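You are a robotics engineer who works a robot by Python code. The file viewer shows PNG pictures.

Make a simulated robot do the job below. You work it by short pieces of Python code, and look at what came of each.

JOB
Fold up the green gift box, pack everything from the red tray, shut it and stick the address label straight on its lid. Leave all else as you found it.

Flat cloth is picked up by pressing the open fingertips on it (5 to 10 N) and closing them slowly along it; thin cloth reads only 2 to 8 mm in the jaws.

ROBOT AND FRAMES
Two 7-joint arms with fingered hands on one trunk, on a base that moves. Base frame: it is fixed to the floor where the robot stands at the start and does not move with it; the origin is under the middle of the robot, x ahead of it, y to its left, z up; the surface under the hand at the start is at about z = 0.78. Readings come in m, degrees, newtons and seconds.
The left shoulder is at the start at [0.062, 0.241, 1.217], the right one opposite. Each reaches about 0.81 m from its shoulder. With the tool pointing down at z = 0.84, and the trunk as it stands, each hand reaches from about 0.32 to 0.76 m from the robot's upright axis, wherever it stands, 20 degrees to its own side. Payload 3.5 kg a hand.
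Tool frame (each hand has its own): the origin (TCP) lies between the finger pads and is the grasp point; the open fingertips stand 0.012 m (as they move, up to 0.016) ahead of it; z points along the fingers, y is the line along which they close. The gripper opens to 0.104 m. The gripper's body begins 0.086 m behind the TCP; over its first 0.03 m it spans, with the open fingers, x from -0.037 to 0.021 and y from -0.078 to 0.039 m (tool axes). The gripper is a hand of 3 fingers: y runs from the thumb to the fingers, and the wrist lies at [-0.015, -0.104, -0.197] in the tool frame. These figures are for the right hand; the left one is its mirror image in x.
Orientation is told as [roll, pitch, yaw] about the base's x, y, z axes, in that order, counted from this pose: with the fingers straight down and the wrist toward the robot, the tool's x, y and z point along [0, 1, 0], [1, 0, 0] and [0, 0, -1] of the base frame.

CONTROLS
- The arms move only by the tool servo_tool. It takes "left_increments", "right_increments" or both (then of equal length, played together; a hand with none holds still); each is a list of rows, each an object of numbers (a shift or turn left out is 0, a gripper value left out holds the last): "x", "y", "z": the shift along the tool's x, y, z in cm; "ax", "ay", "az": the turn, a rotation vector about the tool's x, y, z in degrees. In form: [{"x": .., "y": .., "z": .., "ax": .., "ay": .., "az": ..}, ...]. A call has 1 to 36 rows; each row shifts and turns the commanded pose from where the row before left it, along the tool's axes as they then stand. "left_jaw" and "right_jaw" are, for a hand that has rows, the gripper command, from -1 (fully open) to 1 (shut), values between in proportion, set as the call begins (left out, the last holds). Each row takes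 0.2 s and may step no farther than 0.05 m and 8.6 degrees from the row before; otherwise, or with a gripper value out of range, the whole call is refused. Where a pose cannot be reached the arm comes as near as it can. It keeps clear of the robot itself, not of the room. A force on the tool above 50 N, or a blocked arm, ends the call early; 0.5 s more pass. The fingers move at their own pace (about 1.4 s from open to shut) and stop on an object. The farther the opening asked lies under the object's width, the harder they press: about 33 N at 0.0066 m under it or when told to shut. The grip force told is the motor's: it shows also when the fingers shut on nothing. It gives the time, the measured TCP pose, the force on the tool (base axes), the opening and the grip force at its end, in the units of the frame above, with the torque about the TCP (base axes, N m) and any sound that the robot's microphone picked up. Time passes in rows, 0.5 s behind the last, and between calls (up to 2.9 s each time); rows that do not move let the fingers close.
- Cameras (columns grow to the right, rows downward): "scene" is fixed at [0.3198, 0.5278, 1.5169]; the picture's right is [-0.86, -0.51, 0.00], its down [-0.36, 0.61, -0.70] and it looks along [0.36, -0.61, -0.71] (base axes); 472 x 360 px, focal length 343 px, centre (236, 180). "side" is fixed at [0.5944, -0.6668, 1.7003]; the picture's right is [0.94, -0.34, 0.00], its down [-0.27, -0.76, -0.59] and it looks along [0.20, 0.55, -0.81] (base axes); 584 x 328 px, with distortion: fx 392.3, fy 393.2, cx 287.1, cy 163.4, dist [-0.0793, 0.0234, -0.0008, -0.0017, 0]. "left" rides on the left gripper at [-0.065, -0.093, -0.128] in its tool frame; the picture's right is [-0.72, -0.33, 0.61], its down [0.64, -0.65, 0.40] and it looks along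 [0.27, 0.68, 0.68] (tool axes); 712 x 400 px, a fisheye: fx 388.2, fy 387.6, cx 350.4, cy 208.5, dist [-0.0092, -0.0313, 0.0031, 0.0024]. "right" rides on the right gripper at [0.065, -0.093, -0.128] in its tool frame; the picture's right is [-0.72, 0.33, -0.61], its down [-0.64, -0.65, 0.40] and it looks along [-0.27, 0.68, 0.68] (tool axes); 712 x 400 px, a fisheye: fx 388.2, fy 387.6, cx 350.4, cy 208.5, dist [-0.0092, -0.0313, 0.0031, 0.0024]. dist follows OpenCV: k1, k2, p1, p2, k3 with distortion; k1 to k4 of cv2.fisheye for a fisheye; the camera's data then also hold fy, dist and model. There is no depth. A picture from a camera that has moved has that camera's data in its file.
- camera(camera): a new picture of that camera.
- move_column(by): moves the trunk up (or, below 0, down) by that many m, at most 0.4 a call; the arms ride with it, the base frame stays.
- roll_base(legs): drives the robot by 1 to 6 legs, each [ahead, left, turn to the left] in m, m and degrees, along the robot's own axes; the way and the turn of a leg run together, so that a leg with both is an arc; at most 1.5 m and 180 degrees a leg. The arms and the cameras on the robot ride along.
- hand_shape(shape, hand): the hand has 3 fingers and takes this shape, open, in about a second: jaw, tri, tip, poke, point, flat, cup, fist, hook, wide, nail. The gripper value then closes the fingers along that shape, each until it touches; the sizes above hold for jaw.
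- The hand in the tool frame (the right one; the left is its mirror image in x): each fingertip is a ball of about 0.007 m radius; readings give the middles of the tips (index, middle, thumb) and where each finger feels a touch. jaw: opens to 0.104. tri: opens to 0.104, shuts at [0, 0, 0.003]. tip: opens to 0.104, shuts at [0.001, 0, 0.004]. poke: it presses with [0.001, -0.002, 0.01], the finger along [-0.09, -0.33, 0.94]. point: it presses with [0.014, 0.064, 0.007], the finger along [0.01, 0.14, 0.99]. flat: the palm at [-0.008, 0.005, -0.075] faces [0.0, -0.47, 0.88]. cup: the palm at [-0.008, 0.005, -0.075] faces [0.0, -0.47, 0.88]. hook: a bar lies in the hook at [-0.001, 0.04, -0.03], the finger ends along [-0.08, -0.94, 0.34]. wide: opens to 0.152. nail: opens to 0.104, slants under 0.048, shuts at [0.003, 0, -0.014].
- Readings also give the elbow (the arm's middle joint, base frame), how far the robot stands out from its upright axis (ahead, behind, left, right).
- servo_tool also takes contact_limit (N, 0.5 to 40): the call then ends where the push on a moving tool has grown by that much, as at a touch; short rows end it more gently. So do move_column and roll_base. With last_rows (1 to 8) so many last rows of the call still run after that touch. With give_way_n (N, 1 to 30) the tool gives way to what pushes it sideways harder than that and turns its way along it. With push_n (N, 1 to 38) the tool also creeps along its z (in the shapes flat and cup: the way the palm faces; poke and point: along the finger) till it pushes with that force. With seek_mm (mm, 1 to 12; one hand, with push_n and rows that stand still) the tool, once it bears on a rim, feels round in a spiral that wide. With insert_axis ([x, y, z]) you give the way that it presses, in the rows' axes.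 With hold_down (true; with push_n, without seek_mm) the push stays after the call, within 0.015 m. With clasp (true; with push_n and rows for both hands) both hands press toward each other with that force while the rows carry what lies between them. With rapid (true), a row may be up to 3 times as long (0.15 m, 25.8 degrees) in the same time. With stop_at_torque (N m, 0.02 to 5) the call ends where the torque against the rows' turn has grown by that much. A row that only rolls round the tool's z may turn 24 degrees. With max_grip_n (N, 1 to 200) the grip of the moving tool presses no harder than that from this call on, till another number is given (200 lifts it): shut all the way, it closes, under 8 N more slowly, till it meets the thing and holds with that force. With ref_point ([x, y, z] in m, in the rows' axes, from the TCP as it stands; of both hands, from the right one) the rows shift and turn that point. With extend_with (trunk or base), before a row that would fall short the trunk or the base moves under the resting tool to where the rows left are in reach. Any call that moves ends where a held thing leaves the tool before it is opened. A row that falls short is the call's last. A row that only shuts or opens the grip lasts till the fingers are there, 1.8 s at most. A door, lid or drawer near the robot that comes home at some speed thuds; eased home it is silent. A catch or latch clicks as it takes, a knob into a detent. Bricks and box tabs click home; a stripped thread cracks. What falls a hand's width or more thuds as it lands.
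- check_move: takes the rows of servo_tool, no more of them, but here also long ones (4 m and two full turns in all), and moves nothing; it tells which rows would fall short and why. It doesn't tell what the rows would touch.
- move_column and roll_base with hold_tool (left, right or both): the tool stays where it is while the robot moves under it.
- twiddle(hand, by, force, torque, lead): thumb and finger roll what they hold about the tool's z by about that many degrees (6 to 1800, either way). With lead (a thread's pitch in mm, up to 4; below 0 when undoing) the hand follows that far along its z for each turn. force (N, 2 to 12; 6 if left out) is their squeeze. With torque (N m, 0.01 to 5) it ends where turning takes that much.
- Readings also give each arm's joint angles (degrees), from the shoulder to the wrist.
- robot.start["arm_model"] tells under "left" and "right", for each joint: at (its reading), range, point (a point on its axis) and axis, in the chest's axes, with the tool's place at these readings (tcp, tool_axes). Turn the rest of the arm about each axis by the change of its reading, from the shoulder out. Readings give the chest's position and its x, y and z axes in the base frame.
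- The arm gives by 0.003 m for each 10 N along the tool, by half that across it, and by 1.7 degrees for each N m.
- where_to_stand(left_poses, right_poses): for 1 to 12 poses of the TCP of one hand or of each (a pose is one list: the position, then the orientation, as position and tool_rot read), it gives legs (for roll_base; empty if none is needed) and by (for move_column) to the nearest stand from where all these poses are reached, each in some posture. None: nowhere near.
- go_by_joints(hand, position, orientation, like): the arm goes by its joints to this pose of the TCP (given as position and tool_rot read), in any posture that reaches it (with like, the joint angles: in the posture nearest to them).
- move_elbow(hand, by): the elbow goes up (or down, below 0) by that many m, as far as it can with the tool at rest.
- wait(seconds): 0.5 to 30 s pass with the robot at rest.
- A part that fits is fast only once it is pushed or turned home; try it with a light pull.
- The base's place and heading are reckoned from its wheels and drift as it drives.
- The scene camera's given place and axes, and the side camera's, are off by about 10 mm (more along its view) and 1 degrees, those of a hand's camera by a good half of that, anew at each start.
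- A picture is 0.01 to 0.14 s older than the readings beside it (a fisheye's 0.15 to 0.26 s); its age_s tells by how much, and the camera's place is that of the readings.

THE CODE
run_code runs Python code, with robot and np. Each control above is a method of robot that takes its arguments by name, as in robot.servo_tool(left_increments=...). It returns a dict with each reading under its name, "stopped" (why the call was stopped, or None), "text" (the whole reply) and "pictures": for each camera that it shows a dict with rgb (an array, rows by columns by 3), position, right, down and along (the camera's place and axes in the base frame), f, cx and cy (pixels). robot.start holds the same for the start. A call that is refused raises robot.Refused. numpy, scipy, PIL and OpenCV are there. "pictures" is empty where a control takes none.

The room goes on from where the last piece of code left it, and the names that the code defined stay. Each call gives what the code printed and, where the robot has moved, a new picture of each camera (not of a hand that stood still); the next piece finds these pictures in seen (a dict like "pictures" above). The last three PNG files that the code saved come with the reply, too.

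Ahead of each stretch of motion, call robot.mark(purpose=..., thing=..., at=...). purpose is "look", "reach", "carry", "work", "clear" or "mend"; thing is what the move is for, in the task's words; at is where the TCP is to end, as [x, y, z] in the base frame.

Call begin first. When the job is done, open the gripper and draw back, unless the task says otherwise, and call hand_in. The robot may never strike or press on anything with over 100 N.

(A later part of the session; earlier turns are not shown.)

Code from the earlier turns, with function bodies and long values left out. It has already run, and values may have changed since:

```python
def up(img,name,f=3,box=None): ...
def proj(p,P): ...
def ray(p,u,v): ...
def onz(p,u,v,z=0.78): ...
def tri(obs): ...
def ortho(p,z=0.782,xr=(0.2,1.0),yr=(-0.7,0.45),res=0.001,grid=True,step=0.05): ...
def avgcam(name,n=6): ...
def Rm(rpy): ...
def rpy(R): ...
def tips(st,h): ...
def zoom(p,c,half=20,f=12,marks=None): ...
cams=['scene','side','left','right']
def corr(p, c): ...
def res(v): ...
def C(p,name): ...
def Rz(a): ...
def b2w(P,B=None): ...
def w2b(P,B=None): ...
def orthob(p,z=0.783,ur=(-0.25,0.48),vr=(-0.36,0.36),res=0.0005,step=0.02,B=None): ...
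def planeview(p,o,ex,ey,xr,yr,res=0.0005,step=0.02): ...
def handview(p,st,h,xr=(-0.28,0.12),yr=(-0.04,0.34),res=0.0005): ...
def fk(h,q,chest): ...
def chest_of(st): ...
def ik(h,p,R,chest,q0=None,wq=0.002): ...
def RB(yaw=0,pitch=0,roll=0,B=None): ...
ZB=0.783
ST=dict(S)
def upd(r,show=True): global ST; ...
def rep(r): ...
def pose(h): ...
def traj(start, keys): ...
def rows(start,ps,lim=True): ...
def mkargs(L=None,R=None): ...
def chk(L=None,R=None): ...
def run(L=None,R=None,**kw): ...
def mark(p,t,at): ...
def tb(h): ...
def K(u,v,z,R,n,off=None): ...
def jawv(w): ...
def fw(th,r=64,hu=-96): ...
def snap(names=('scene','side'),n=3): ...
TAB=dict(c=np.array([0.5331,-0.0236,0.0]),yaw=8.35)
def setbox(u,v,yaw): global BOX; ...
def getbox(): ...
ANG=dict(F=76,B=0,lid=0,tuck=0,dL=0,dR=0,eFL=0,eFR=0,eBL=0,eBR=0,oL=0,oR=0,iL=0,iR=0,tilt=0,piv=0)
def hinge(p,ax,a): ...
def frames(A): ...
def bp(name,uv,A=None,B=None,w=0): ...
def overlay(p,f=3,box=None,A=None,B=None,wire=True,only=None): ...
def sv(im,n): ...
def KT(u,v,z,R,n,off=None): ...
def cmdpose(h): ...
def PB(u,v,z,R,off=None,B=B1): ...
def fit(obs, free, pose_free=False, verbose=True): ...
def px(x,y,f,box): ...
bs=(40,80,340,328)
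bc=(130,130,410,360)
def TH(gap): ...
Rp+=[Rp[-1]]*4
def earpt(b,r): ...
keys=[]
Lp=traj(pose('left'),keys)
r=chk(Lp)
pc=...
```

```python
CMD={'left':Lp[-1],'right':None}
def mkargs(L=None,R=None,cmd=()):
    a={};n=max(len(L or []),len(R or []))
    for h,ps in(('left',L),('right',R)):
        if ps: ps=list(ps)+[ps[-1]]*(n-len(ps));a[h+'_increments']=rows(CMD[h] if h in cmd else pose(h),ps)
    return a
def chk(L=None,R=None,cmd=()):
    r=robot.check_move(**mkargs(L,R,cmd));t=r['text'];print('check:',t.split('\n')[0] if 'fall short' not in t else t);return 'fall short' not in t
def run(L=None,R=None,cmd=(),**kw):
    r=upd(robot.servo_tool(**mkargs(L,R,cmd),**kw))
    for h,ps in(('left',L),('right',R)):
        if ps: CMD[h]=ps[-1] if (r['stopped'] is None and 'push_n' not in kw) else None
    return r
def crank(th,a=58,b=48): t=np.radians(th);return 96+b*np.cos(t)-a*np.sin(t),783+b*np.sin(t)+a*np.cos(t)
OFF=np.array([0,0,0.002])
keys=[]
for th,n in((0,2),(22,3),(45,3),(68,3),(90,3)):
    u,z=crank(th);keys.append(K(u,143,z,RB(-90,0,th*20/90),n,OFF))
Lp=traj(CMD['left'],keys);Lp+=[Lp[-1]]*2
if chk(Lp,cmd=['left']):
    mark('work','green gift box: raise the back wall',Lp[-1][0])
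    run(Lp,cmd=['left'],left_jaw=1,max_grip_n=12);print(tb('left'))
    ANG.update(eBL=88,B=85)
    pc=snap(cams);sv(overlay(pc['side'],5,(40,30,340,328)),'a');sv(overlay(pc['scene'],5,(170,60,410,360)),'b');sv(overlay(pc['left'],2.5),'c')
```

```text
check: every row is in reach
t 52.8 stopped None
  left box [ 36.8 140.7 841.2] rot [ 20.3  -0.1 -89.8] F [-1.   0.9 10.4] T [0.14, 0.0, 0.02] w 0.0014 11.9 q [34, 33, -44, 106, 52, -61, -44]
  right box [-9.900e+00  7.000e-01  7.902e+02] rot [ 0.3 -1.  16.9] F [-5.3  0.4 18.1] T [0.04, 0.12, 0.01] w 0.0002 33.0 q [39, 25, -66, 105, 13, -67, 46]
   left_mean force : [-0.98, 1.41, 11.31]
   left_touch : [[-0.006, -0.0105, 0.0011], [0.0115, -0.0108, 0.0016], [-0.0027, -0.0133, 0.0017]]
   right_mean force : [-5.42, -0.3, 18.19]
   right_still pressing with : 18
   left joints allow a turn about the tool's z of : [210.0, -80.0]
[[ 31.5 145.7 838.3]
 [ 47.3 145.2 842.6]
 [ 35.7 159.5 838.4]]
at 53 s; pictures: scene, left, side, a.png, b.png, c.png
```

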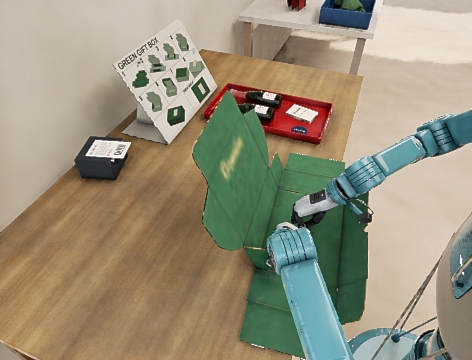

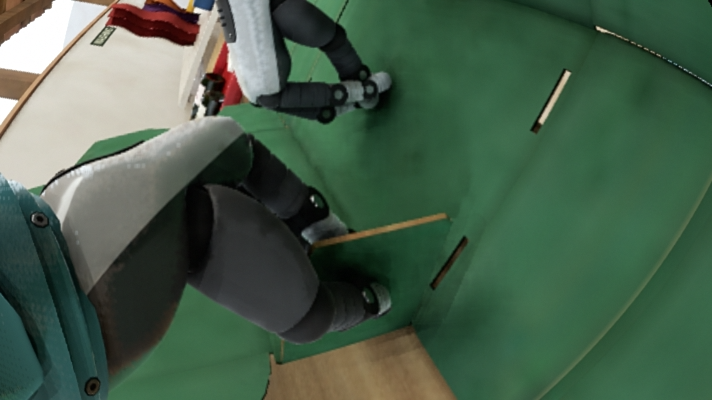

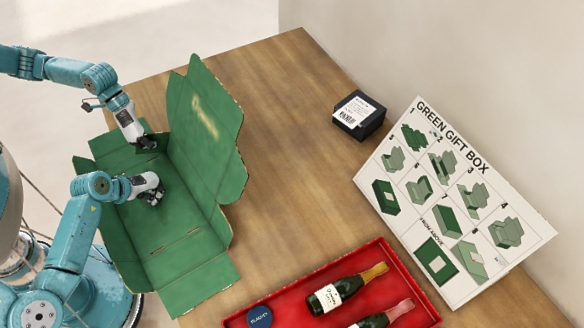

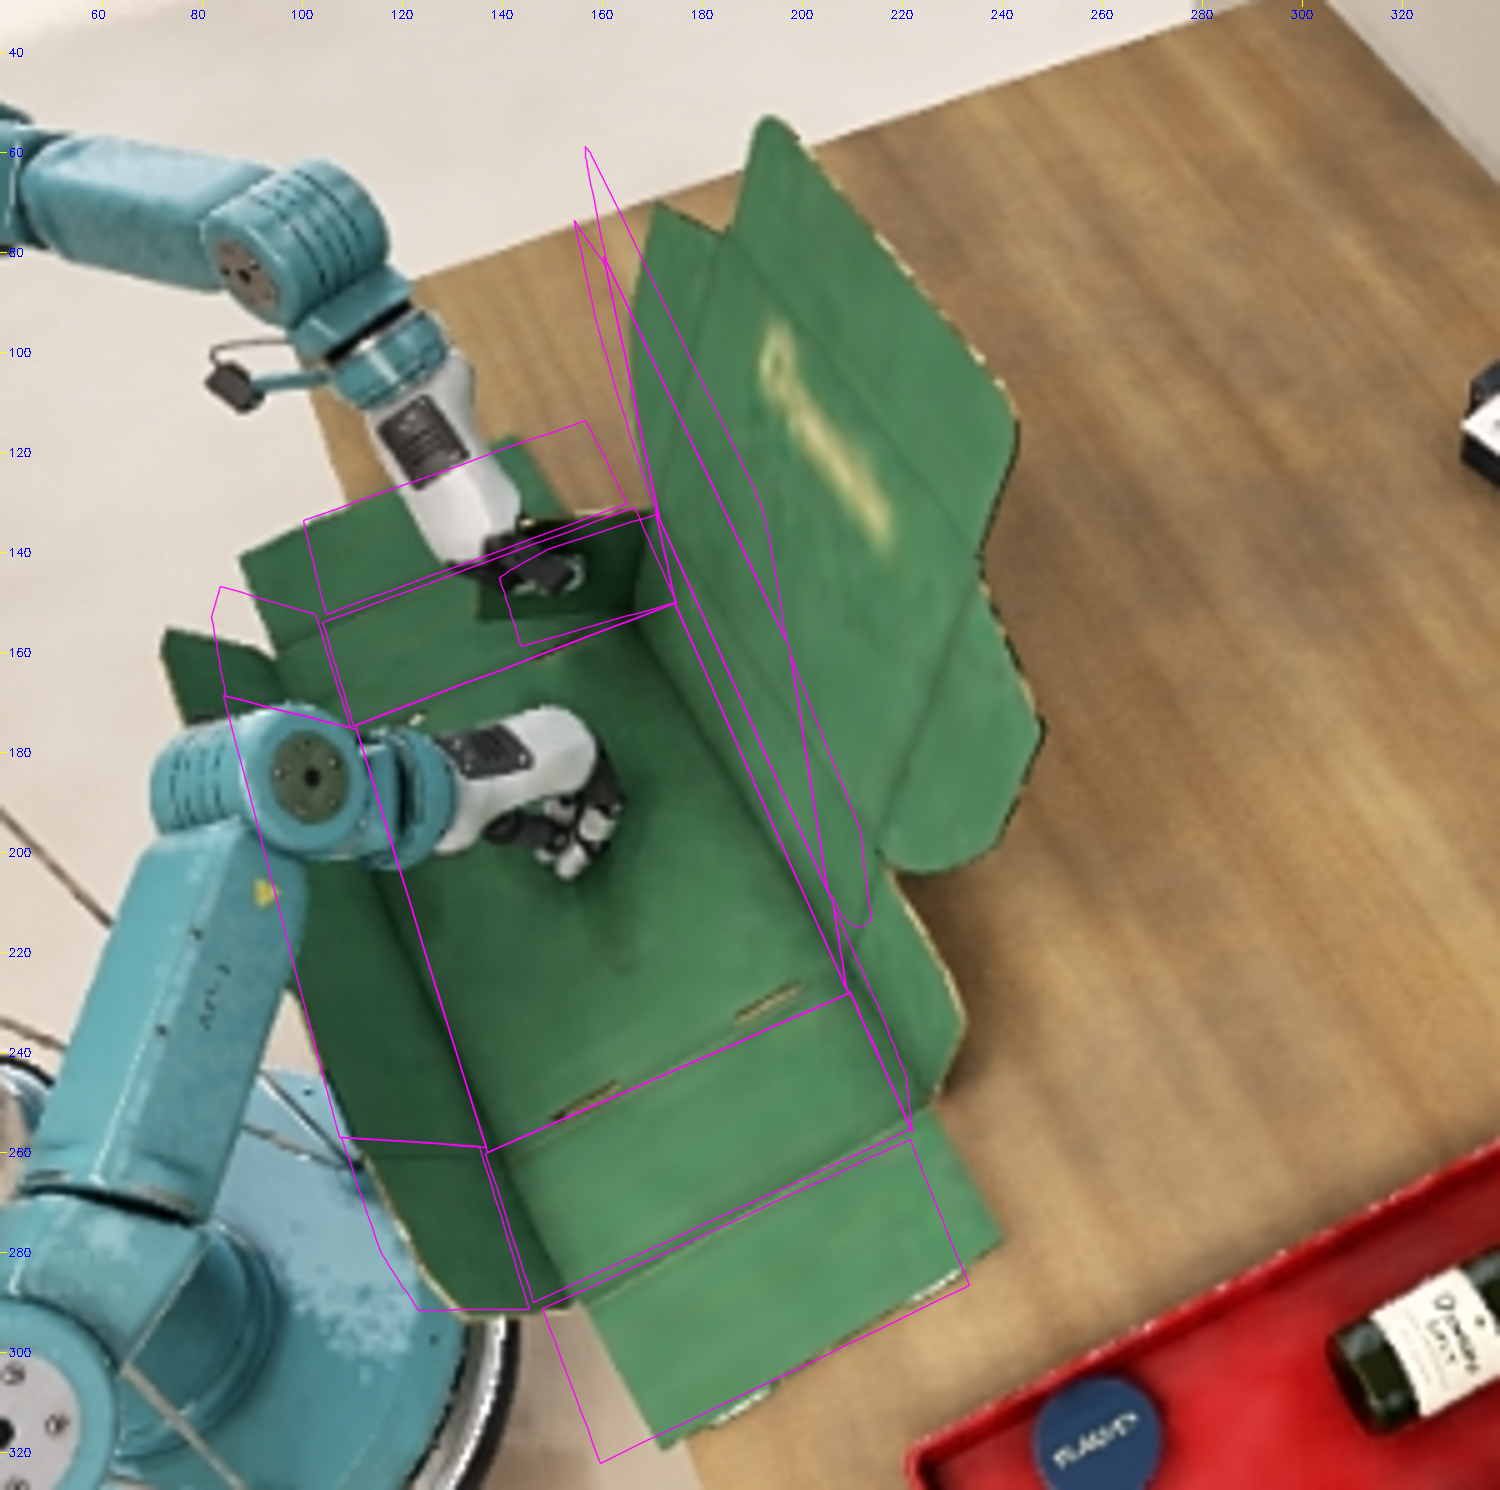

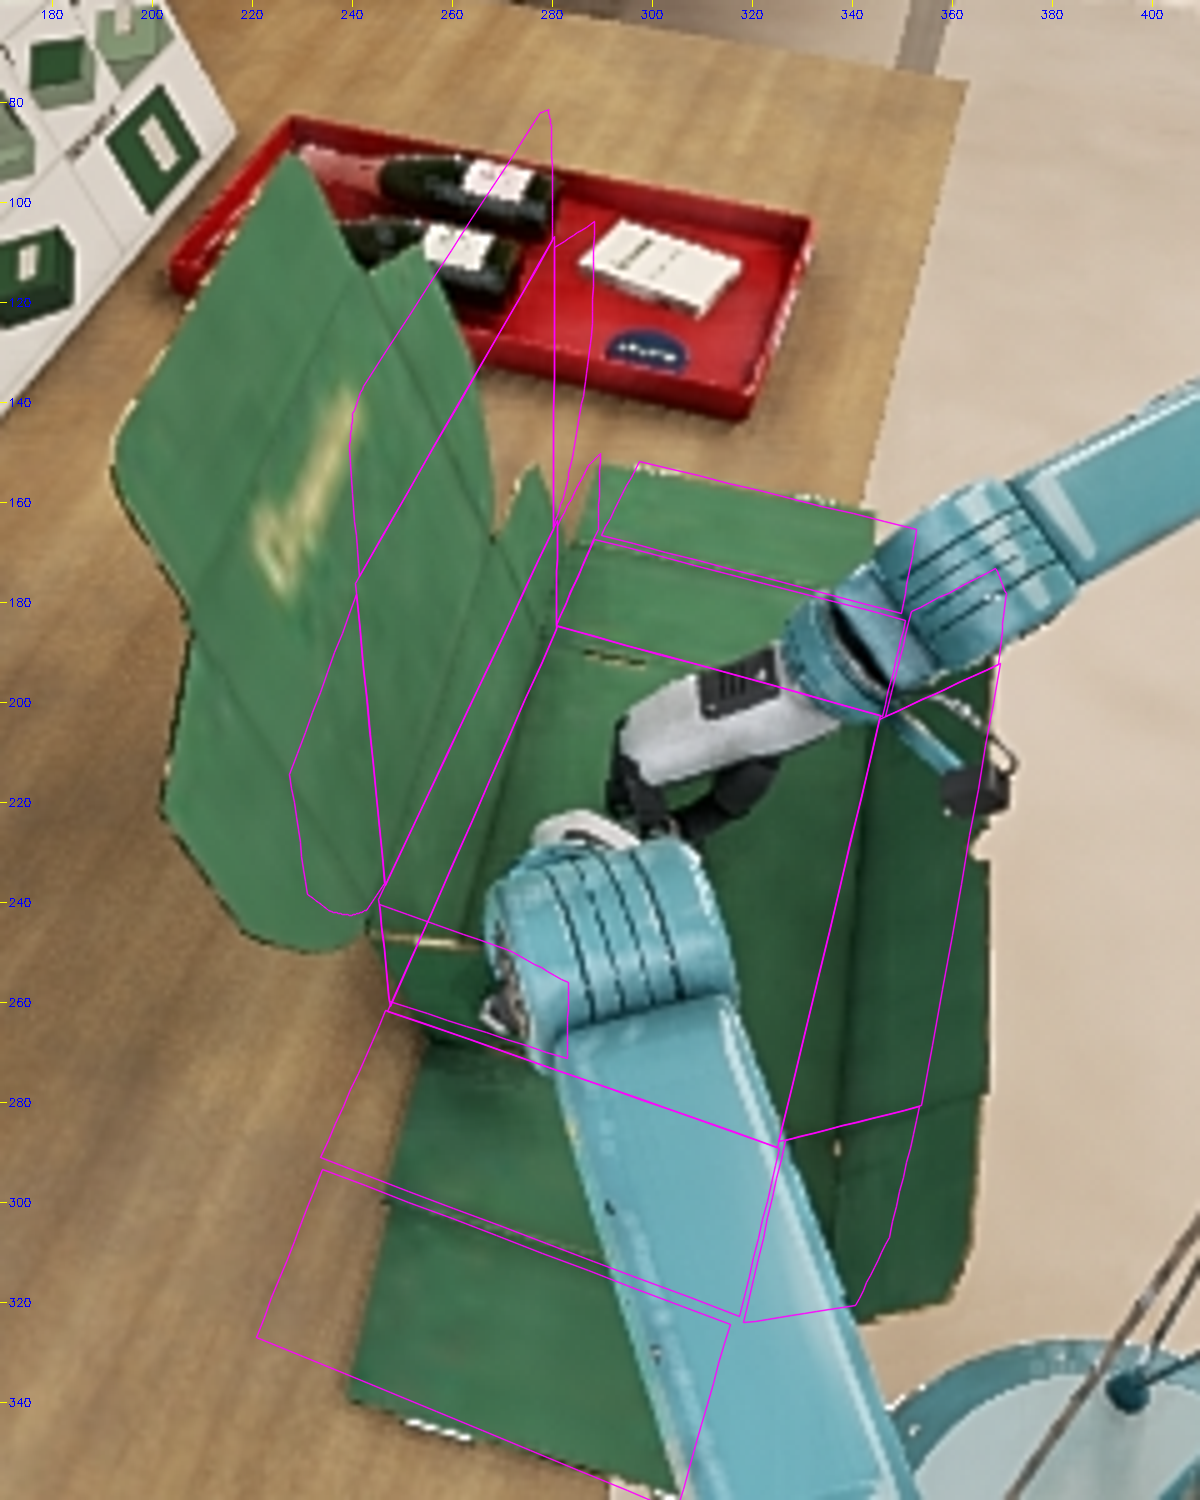

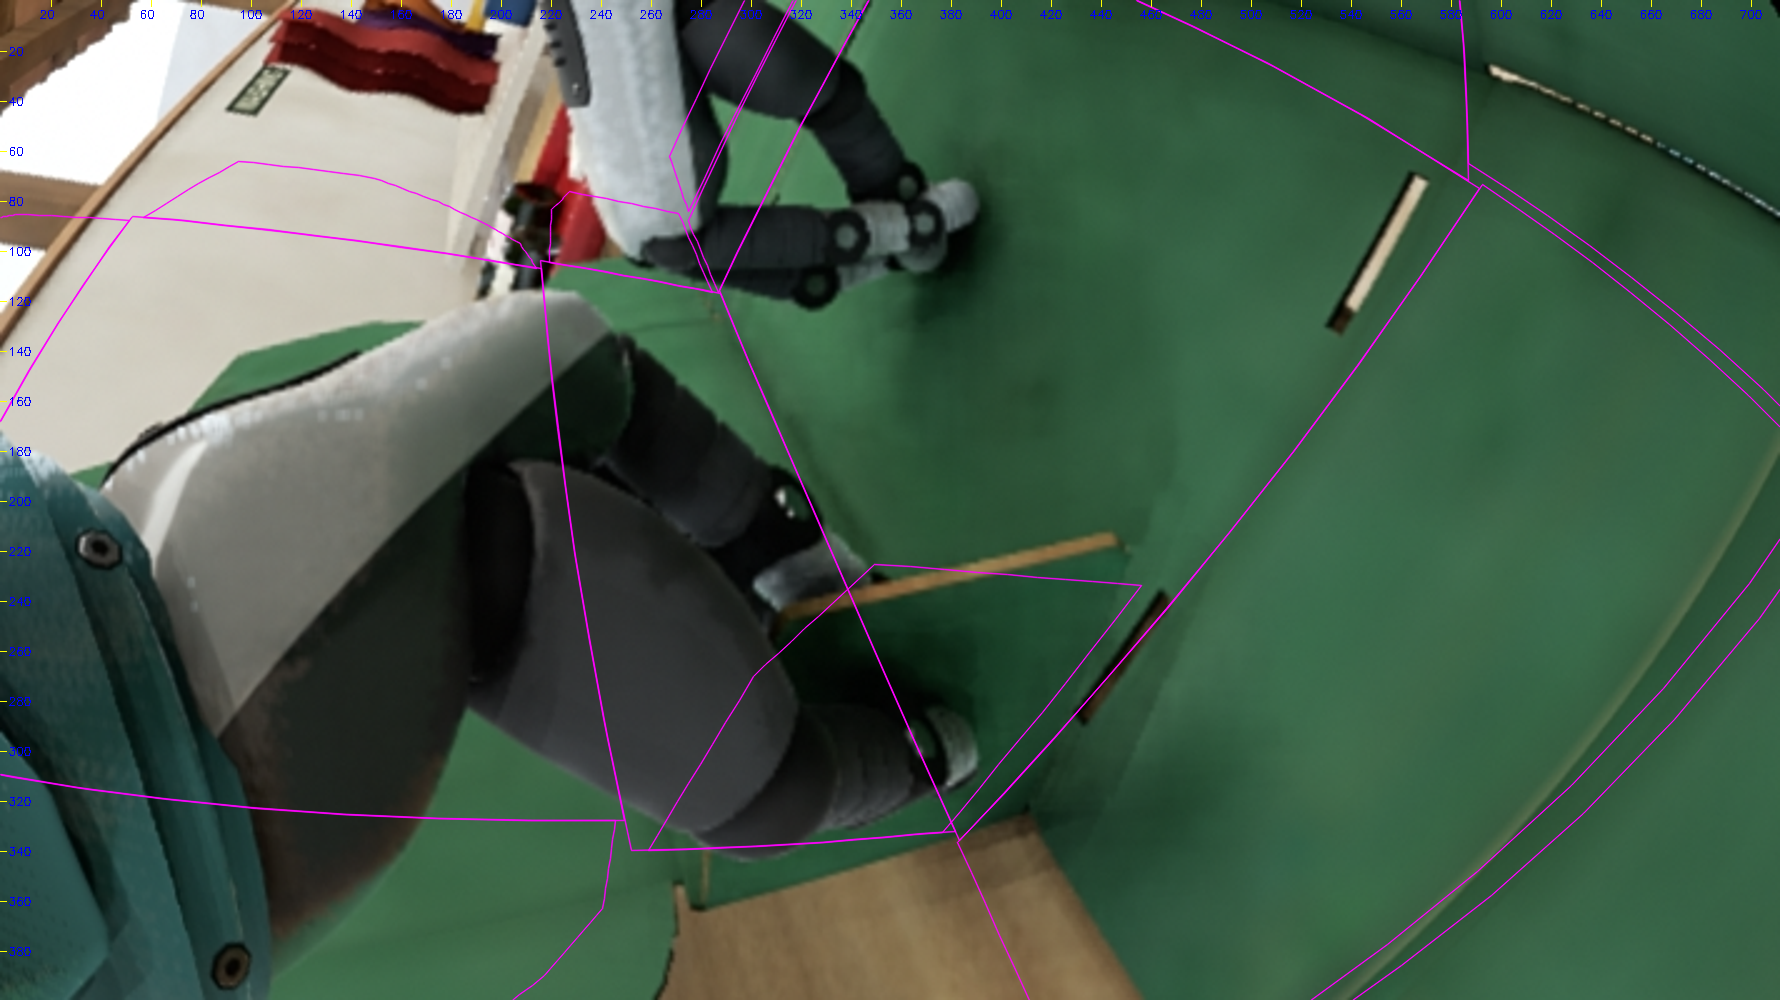

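```python
bs=(40,30,340,328);bc=(170,60,410,360)
ANG.update(B=60,eBL=80)
fit([(pc['side'],'iR',(91,-314),px(1002,1238,5,bs)),(pc['side'],'iR',(-91,-314),px(662,1449,5,bs)),(pc['side'],'iL',(91,314),px(512,434,5,bs)),(pc['side'],'iL',(-91,314),px(238,556,5,bs)),(pc['side'],'dL',(336,206),px(657,202,5,bs)),(pc['side'],'dR',(336,-206),px(1045,733,5,bs)),(pc['side'],'eBR',(162,-232),px(967,1020,5,bs)),(pc['side'],'eFL',(-162,232),px(166,629,5,bs)),(pc['side'],'eBL',(101,232),px(478,620,5,bs)),
(pc['scene'],'dL',(336,206),px(160,805,5,bc)),(pc['scene'],'dR',(336,-206),px(424,243,5,bc)),(pc['scene'],'iL',(91,314),px(346,1395,5,bc)),(pc['scene'],'iL',(-91,314),px(680,1495,5,bc)),(pc['scene'],'iR',(-91,-314),px(874,512,5,bc)),(pc['scene'],'eBR',(162,-232),px(538,464,5,bc))],['F','eBL','B','lid'],True)
print(tb('left'),tb('right'),w2b(pose('left')[0]),w2b(CMD['left'][0]))
def inpanel(name,P):
    T=frames(ANG)[name];q=(w2b(P)-[0,0,ZB])*1000
    return (np.c_[q,np.ones(len(q))]@np.linalg.inv(T).T)[:,:3].round(1)
print(inpanel('eBL',tips(ST,'left')))
print('table edge in box frame',[w2b(b2w([-0.139,v,0],TAB)).round(4) for v in(-0.3,0,0.3)])
sv(overlay(pc['left'],2.5),'c');sv(overlay(pc['side'],5,bs),'a')
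```

```text
{'F': 40.9, 'eBL': 82.0, 'B': 71.8, 'lid': -6.2} [-82.1  -1.6   4.6] res [1.9, 0.2, 0.2, -0.7, 4.7, -1.3, 3.9, -1.9, 0.9, -1.1, -1.3, 0.2, -0.8, 0.9, 1.7, 0.7, 2.3, -0.7, -1.3, -1.1, 0.5, -1.6, -6.2, -2.2, 15.2, 5.1, -0.1, 0.1, 0.1, -1.6]
[[ 45.9 140.6 838.3]
 [ 61.7 138.6 842.6]
 [ 51.4 153.9 838.4]] [[-1.600e+01  3.400e+00  7.921e+02]
 [-1.010e+01 -1.060e+01  7.904e+02]
 [-1.000e-01  1.000e-01  7.933e+02]] [0.05077996 0.13512956 0.8412    ] [0.0514927  0.13733101 0.83287939]
[[132.9 205.1   9.4]
 [141.9 191.4   9.5]
 [134.8 201.9  -4.5]]
table edge in box frame [array([-0.0806, -0.2929,  0.    ]), array([-0.0566,  0.0061,  0.    ]), array([-0.0326,  0.3051,  0.    ])]
at 53 s; pictures: c.png, a.png
```

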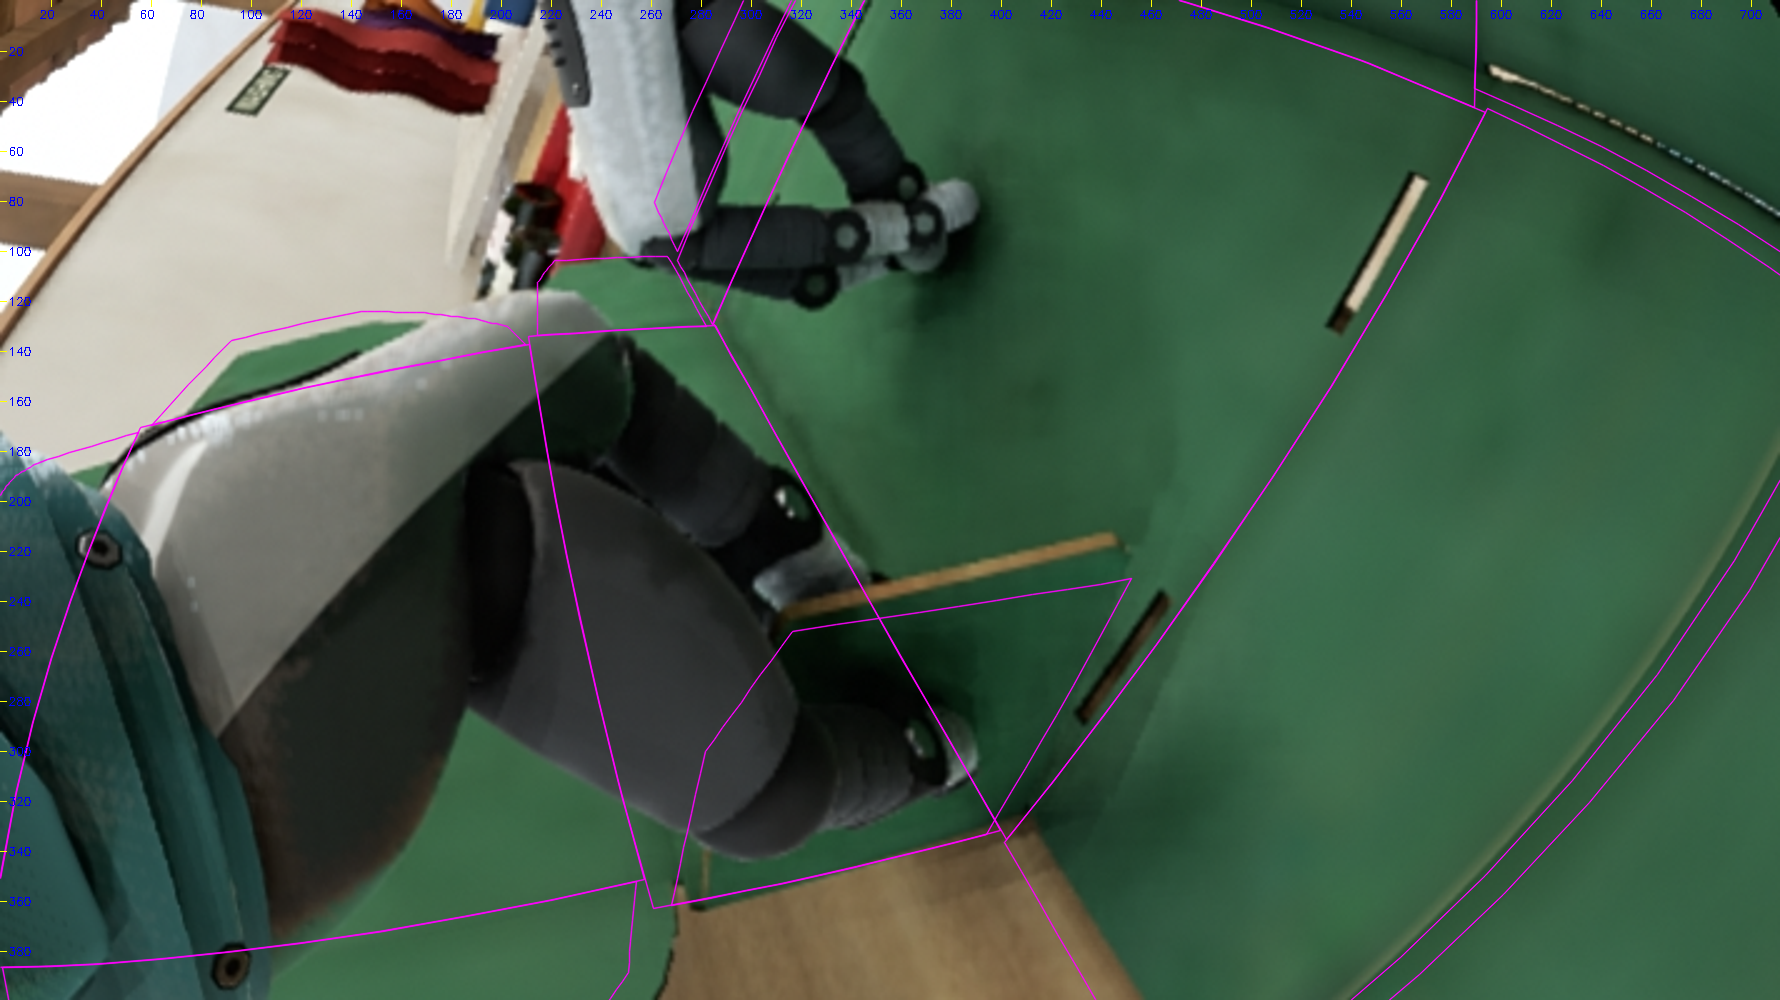

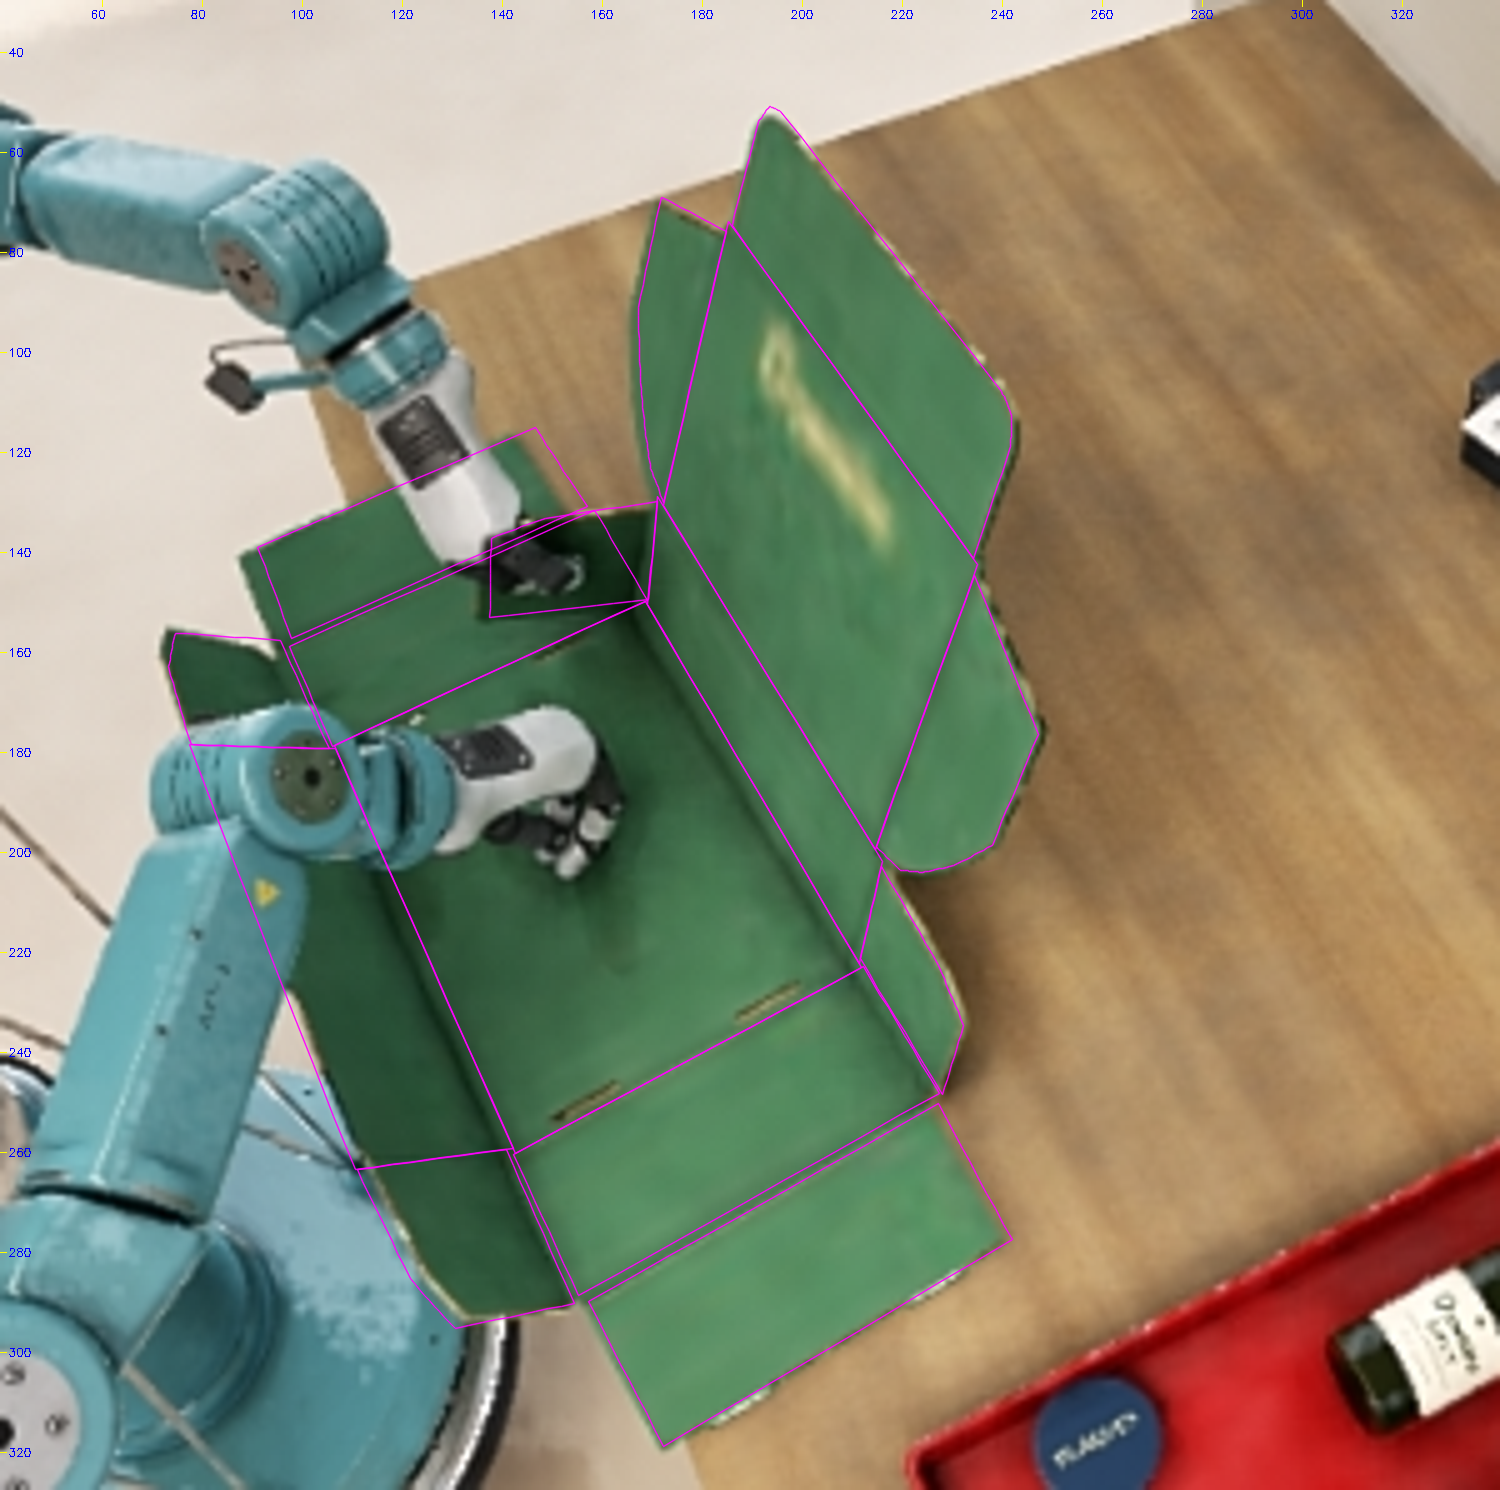

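```python
ob=[(pc['side'],'iR',(91,-314),px(1002,1238,5,bs)),(pc['side'],'iR',(-91,-314),px(662,1449,5,bs)),(pc['side'],'iL',(-91,314),px(238,556,5,bs)),(pc['side'],'dL',(336,206),px(657,202,5,bs)),(pc['side'],'dR',(336,-206),px(1045,733,5,bs)),(pc['side'],'eBR',(162,-232),px(967,1020,5,bs)),(pc['side'],'eFL',(-162,232),px(166,629,5,bs)),(pc['side'],'eBL',(101,232),px(478,620,5,bs)),
(pc['side'],'base',(51,-137),px(767,1002,5,bs)),(pc['side'],'base',(-51,-137),px(586,1100,5,bs)),(pc['side'],'B',(181,-137),px(885,866,5,bs)),
(pc['scene'],'dL',(336,206),px(160,805,5,bc)),(pc['scene'],'dR',(336,-206),px(424,243,5,bc)),(pc['scene'],'iL',(91,314),px(346,1395,5,bc)),(pc['scene'],'iR',(-91,-314),px(874,512,5,bc)),(pc['scene'],'eBR',(162,-232),px(538,464,5,bc)),(pc['scene'],'eFL',(-162,232),px(948,1300,5,bc))]
fit(ob,['F','eBL','B','lid'],True)
print(tb('left'),tb('right'),w2b(pose('left')[0]),w2b(CMD['left'][0]))
print(inpanel('eBL',tips(ST,'left')))
print('table edge in box frame',[w2b(b2w([-0.139,v,0],TAB)).round(4) for v in(-0.3,0,0.3)])
sv(overlay(pc['left'],2.5),'c');sv(overlay(pc['side'],5,bs),'a')
```

```text
{'F': 51.5, 'eBL': 85.4, 'B': 66.3, 'lid': -0.8} [-89.5  -3.1   5.5] res [0.9, 0.6, -0.5, 0.8, 0.2, 0.3, -0.3, -0.2, -0.4, -0.4, -0.2, 0.7, -0.0, -0.0, -0.1, 0.0, 0.2, 0.4, -0.1, 0.9, -0.6, -2.4, 0.1, 1.0, -0.8, -0.5, -0.6, -0.3, 0.8, -0.1, -0.6, -1.0, -0.1, 0.2]
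[[ 55.5 140.7 838.3]
 [ 71.2 138.4 842.6]
 [ 61.2 154.  838.4]] [[ -8.5   4.5 792.1]
 [ -2.8  -9.6 790.4]
 [  7.4   0.9 793.3]] [0.0602824  0.13517262 0.8412    ] [0.06102829 0.13736305 0.83287939]
[[130.3 200.1   5.1]
 [140.7 187.3   6.3]
 [132.8 196.   -8.6]]
table edge in box frame [array([-0.0775, -0.2909,  0.    ]), array([-0.049 ,  0.0078,  0.    ]), array([-0.0205,  0.3064,  0.    ])]
at 53 s; pictures: c.png, a.png
```

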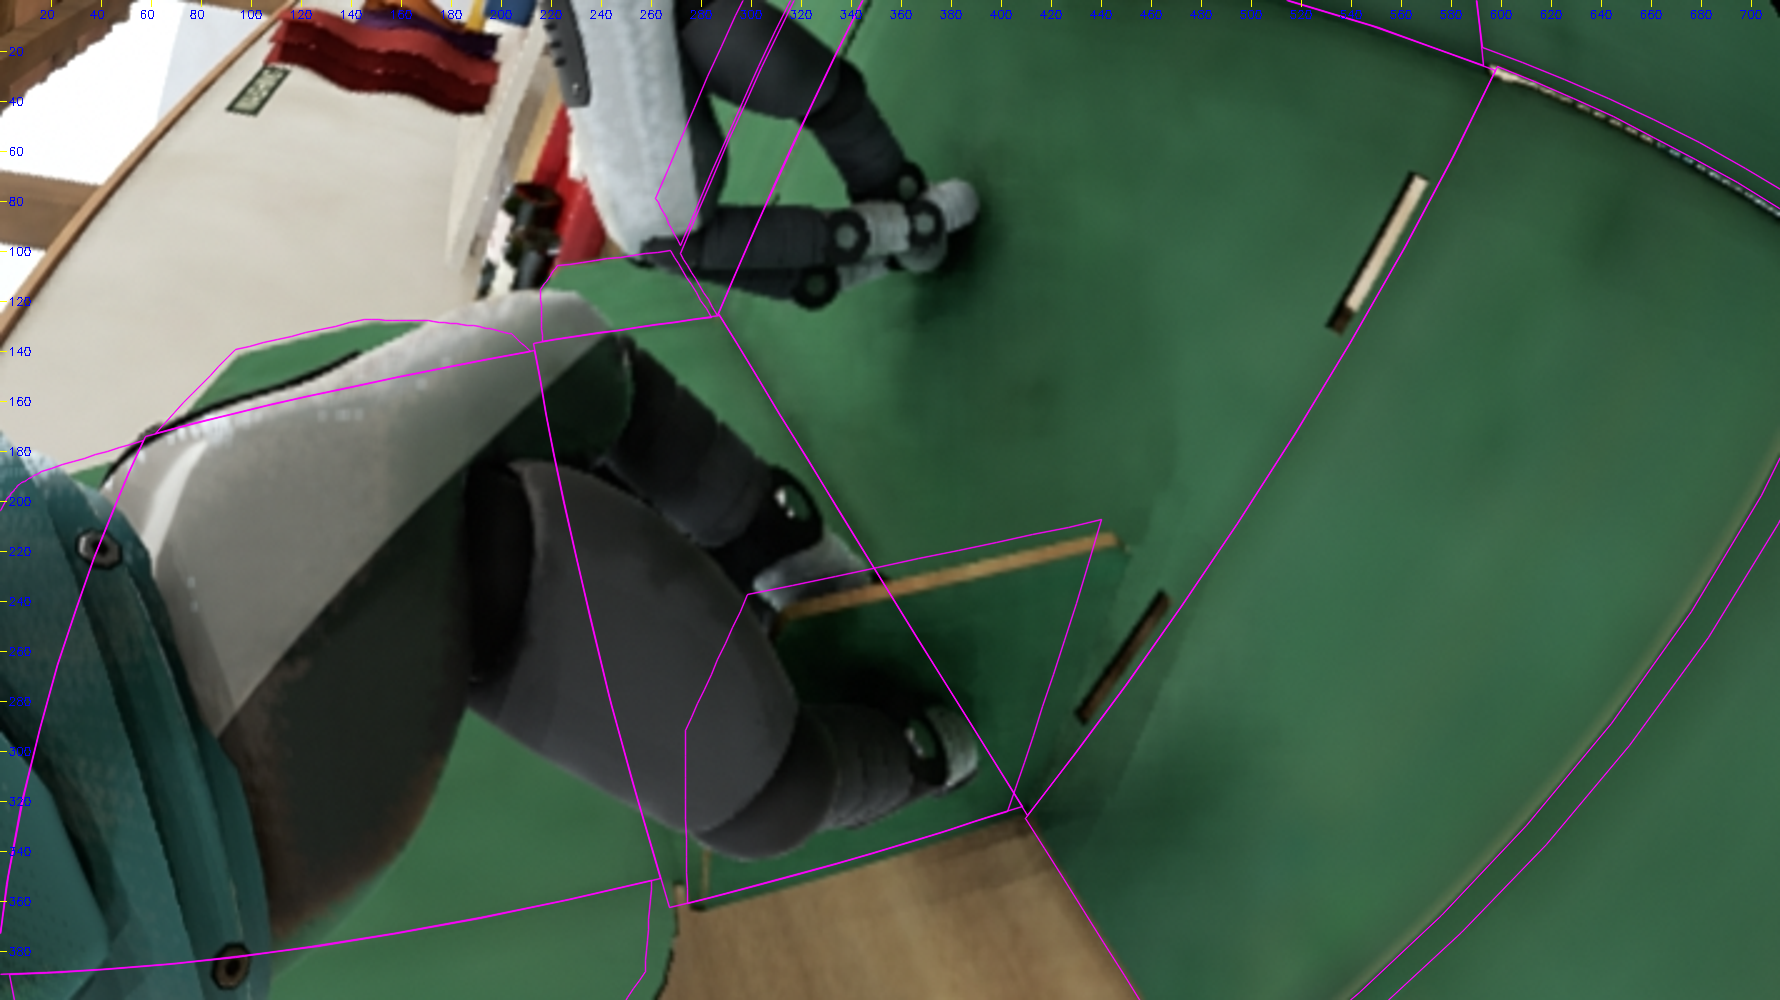

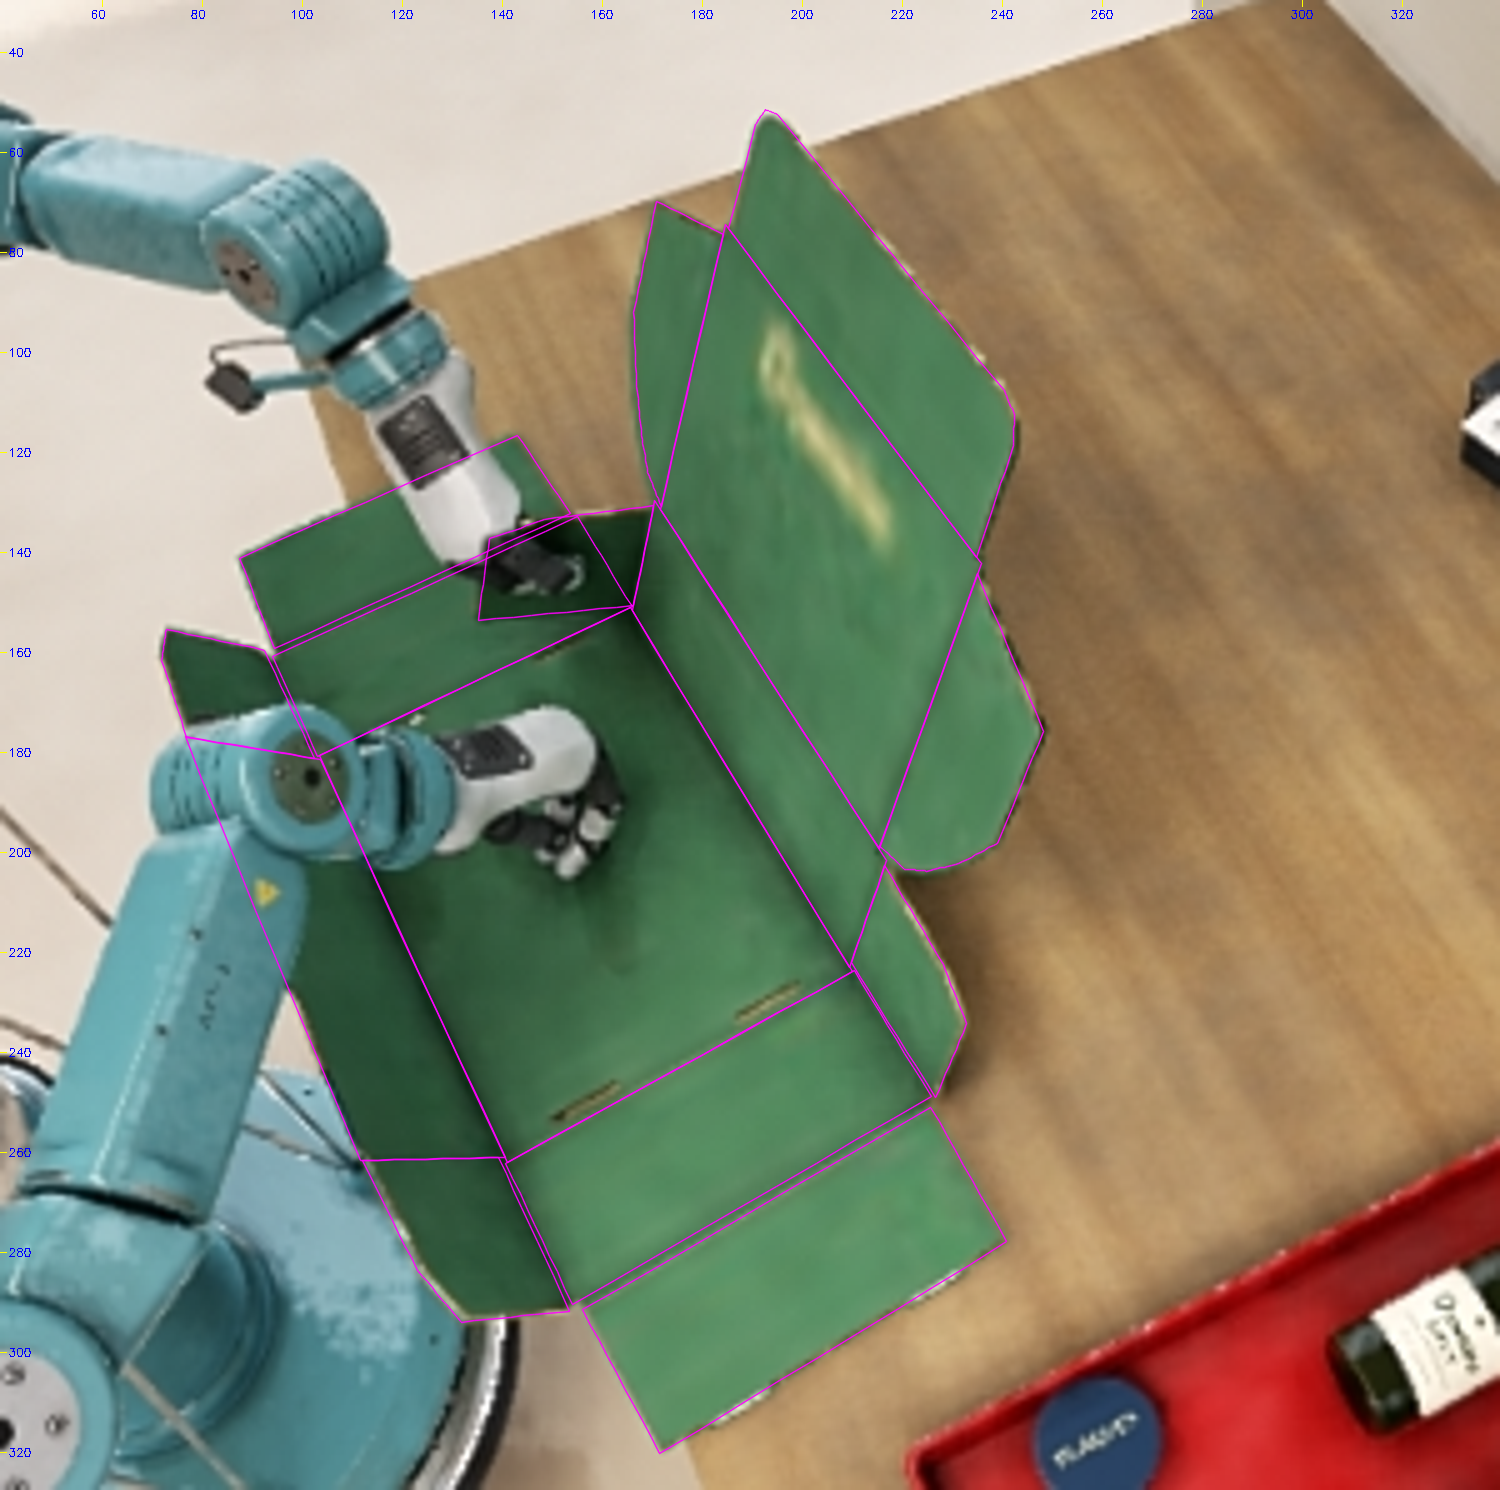

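```python
Lp=traj(CMD['left'],[K(59,122,825,RB(-89,0,22),4),K(57,109,814,RB(-82,0,24),4)]);Lp+=[Lp[-1]]*2
if chk(Lp,cmd=['left']):
    mark('work','green gift box: stand the back wall upright',Lp[-1][0])
    run(Lp,cmd=['left']);print(tb('left'))
    ANG.update(eBL=103,B=88,lid=0);setbox(-88,-3,0)
    pc=snap(cams);sv(overlay(pc['side'],5,(40,30,340,328)),'a');sv(overlay(pc['scene'],5,(170,60,410,360)),'b');sv(overlay(pc['left'],2.5),'c')
```

```text
check: every row is in reach
t 54.9 stopped None
  left box [ 55.1 106.7 823.2] rot [ 24.2  -0.2 -82.2] F [-4.6  0.7 10.6] T [0.1, 0.06, 0.1] w 0.0007 12.5 q [28, 25, -44, 108, 26, -62, -26]
  right box [ -1.1   0.9 790.2] rot [ 0.3 -1.  10.7] F [-5.   1.1 17.4] T [0.0, 0.11, 0.02] w 0.0002 33.6 q [39, 25, -66, 105, 13, -67, 46]
   left_mean force : [-3.82, -0.68, 10.71]
   left_touch : [[-0.006, -0.0072, 0.0006], None, [-0.0027, -0.0121, 0.0028]]
   right_mean force : [-5.14, 0.73, 17.5]
   right_still pressing with : 18
   right_touch : [[0.0035, -0.0034, -0.0009], None, None]
   left joints allow a turn about the tool's z of : [180.0, -60.0]
[[ 51.2 109.3 819.4]
 [ 65.3 113.4 826.3]
 [ 50.1 123.1 818.7]]
at 55 s; pictures: scene, left, side, a.png, b.png, c.png
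```

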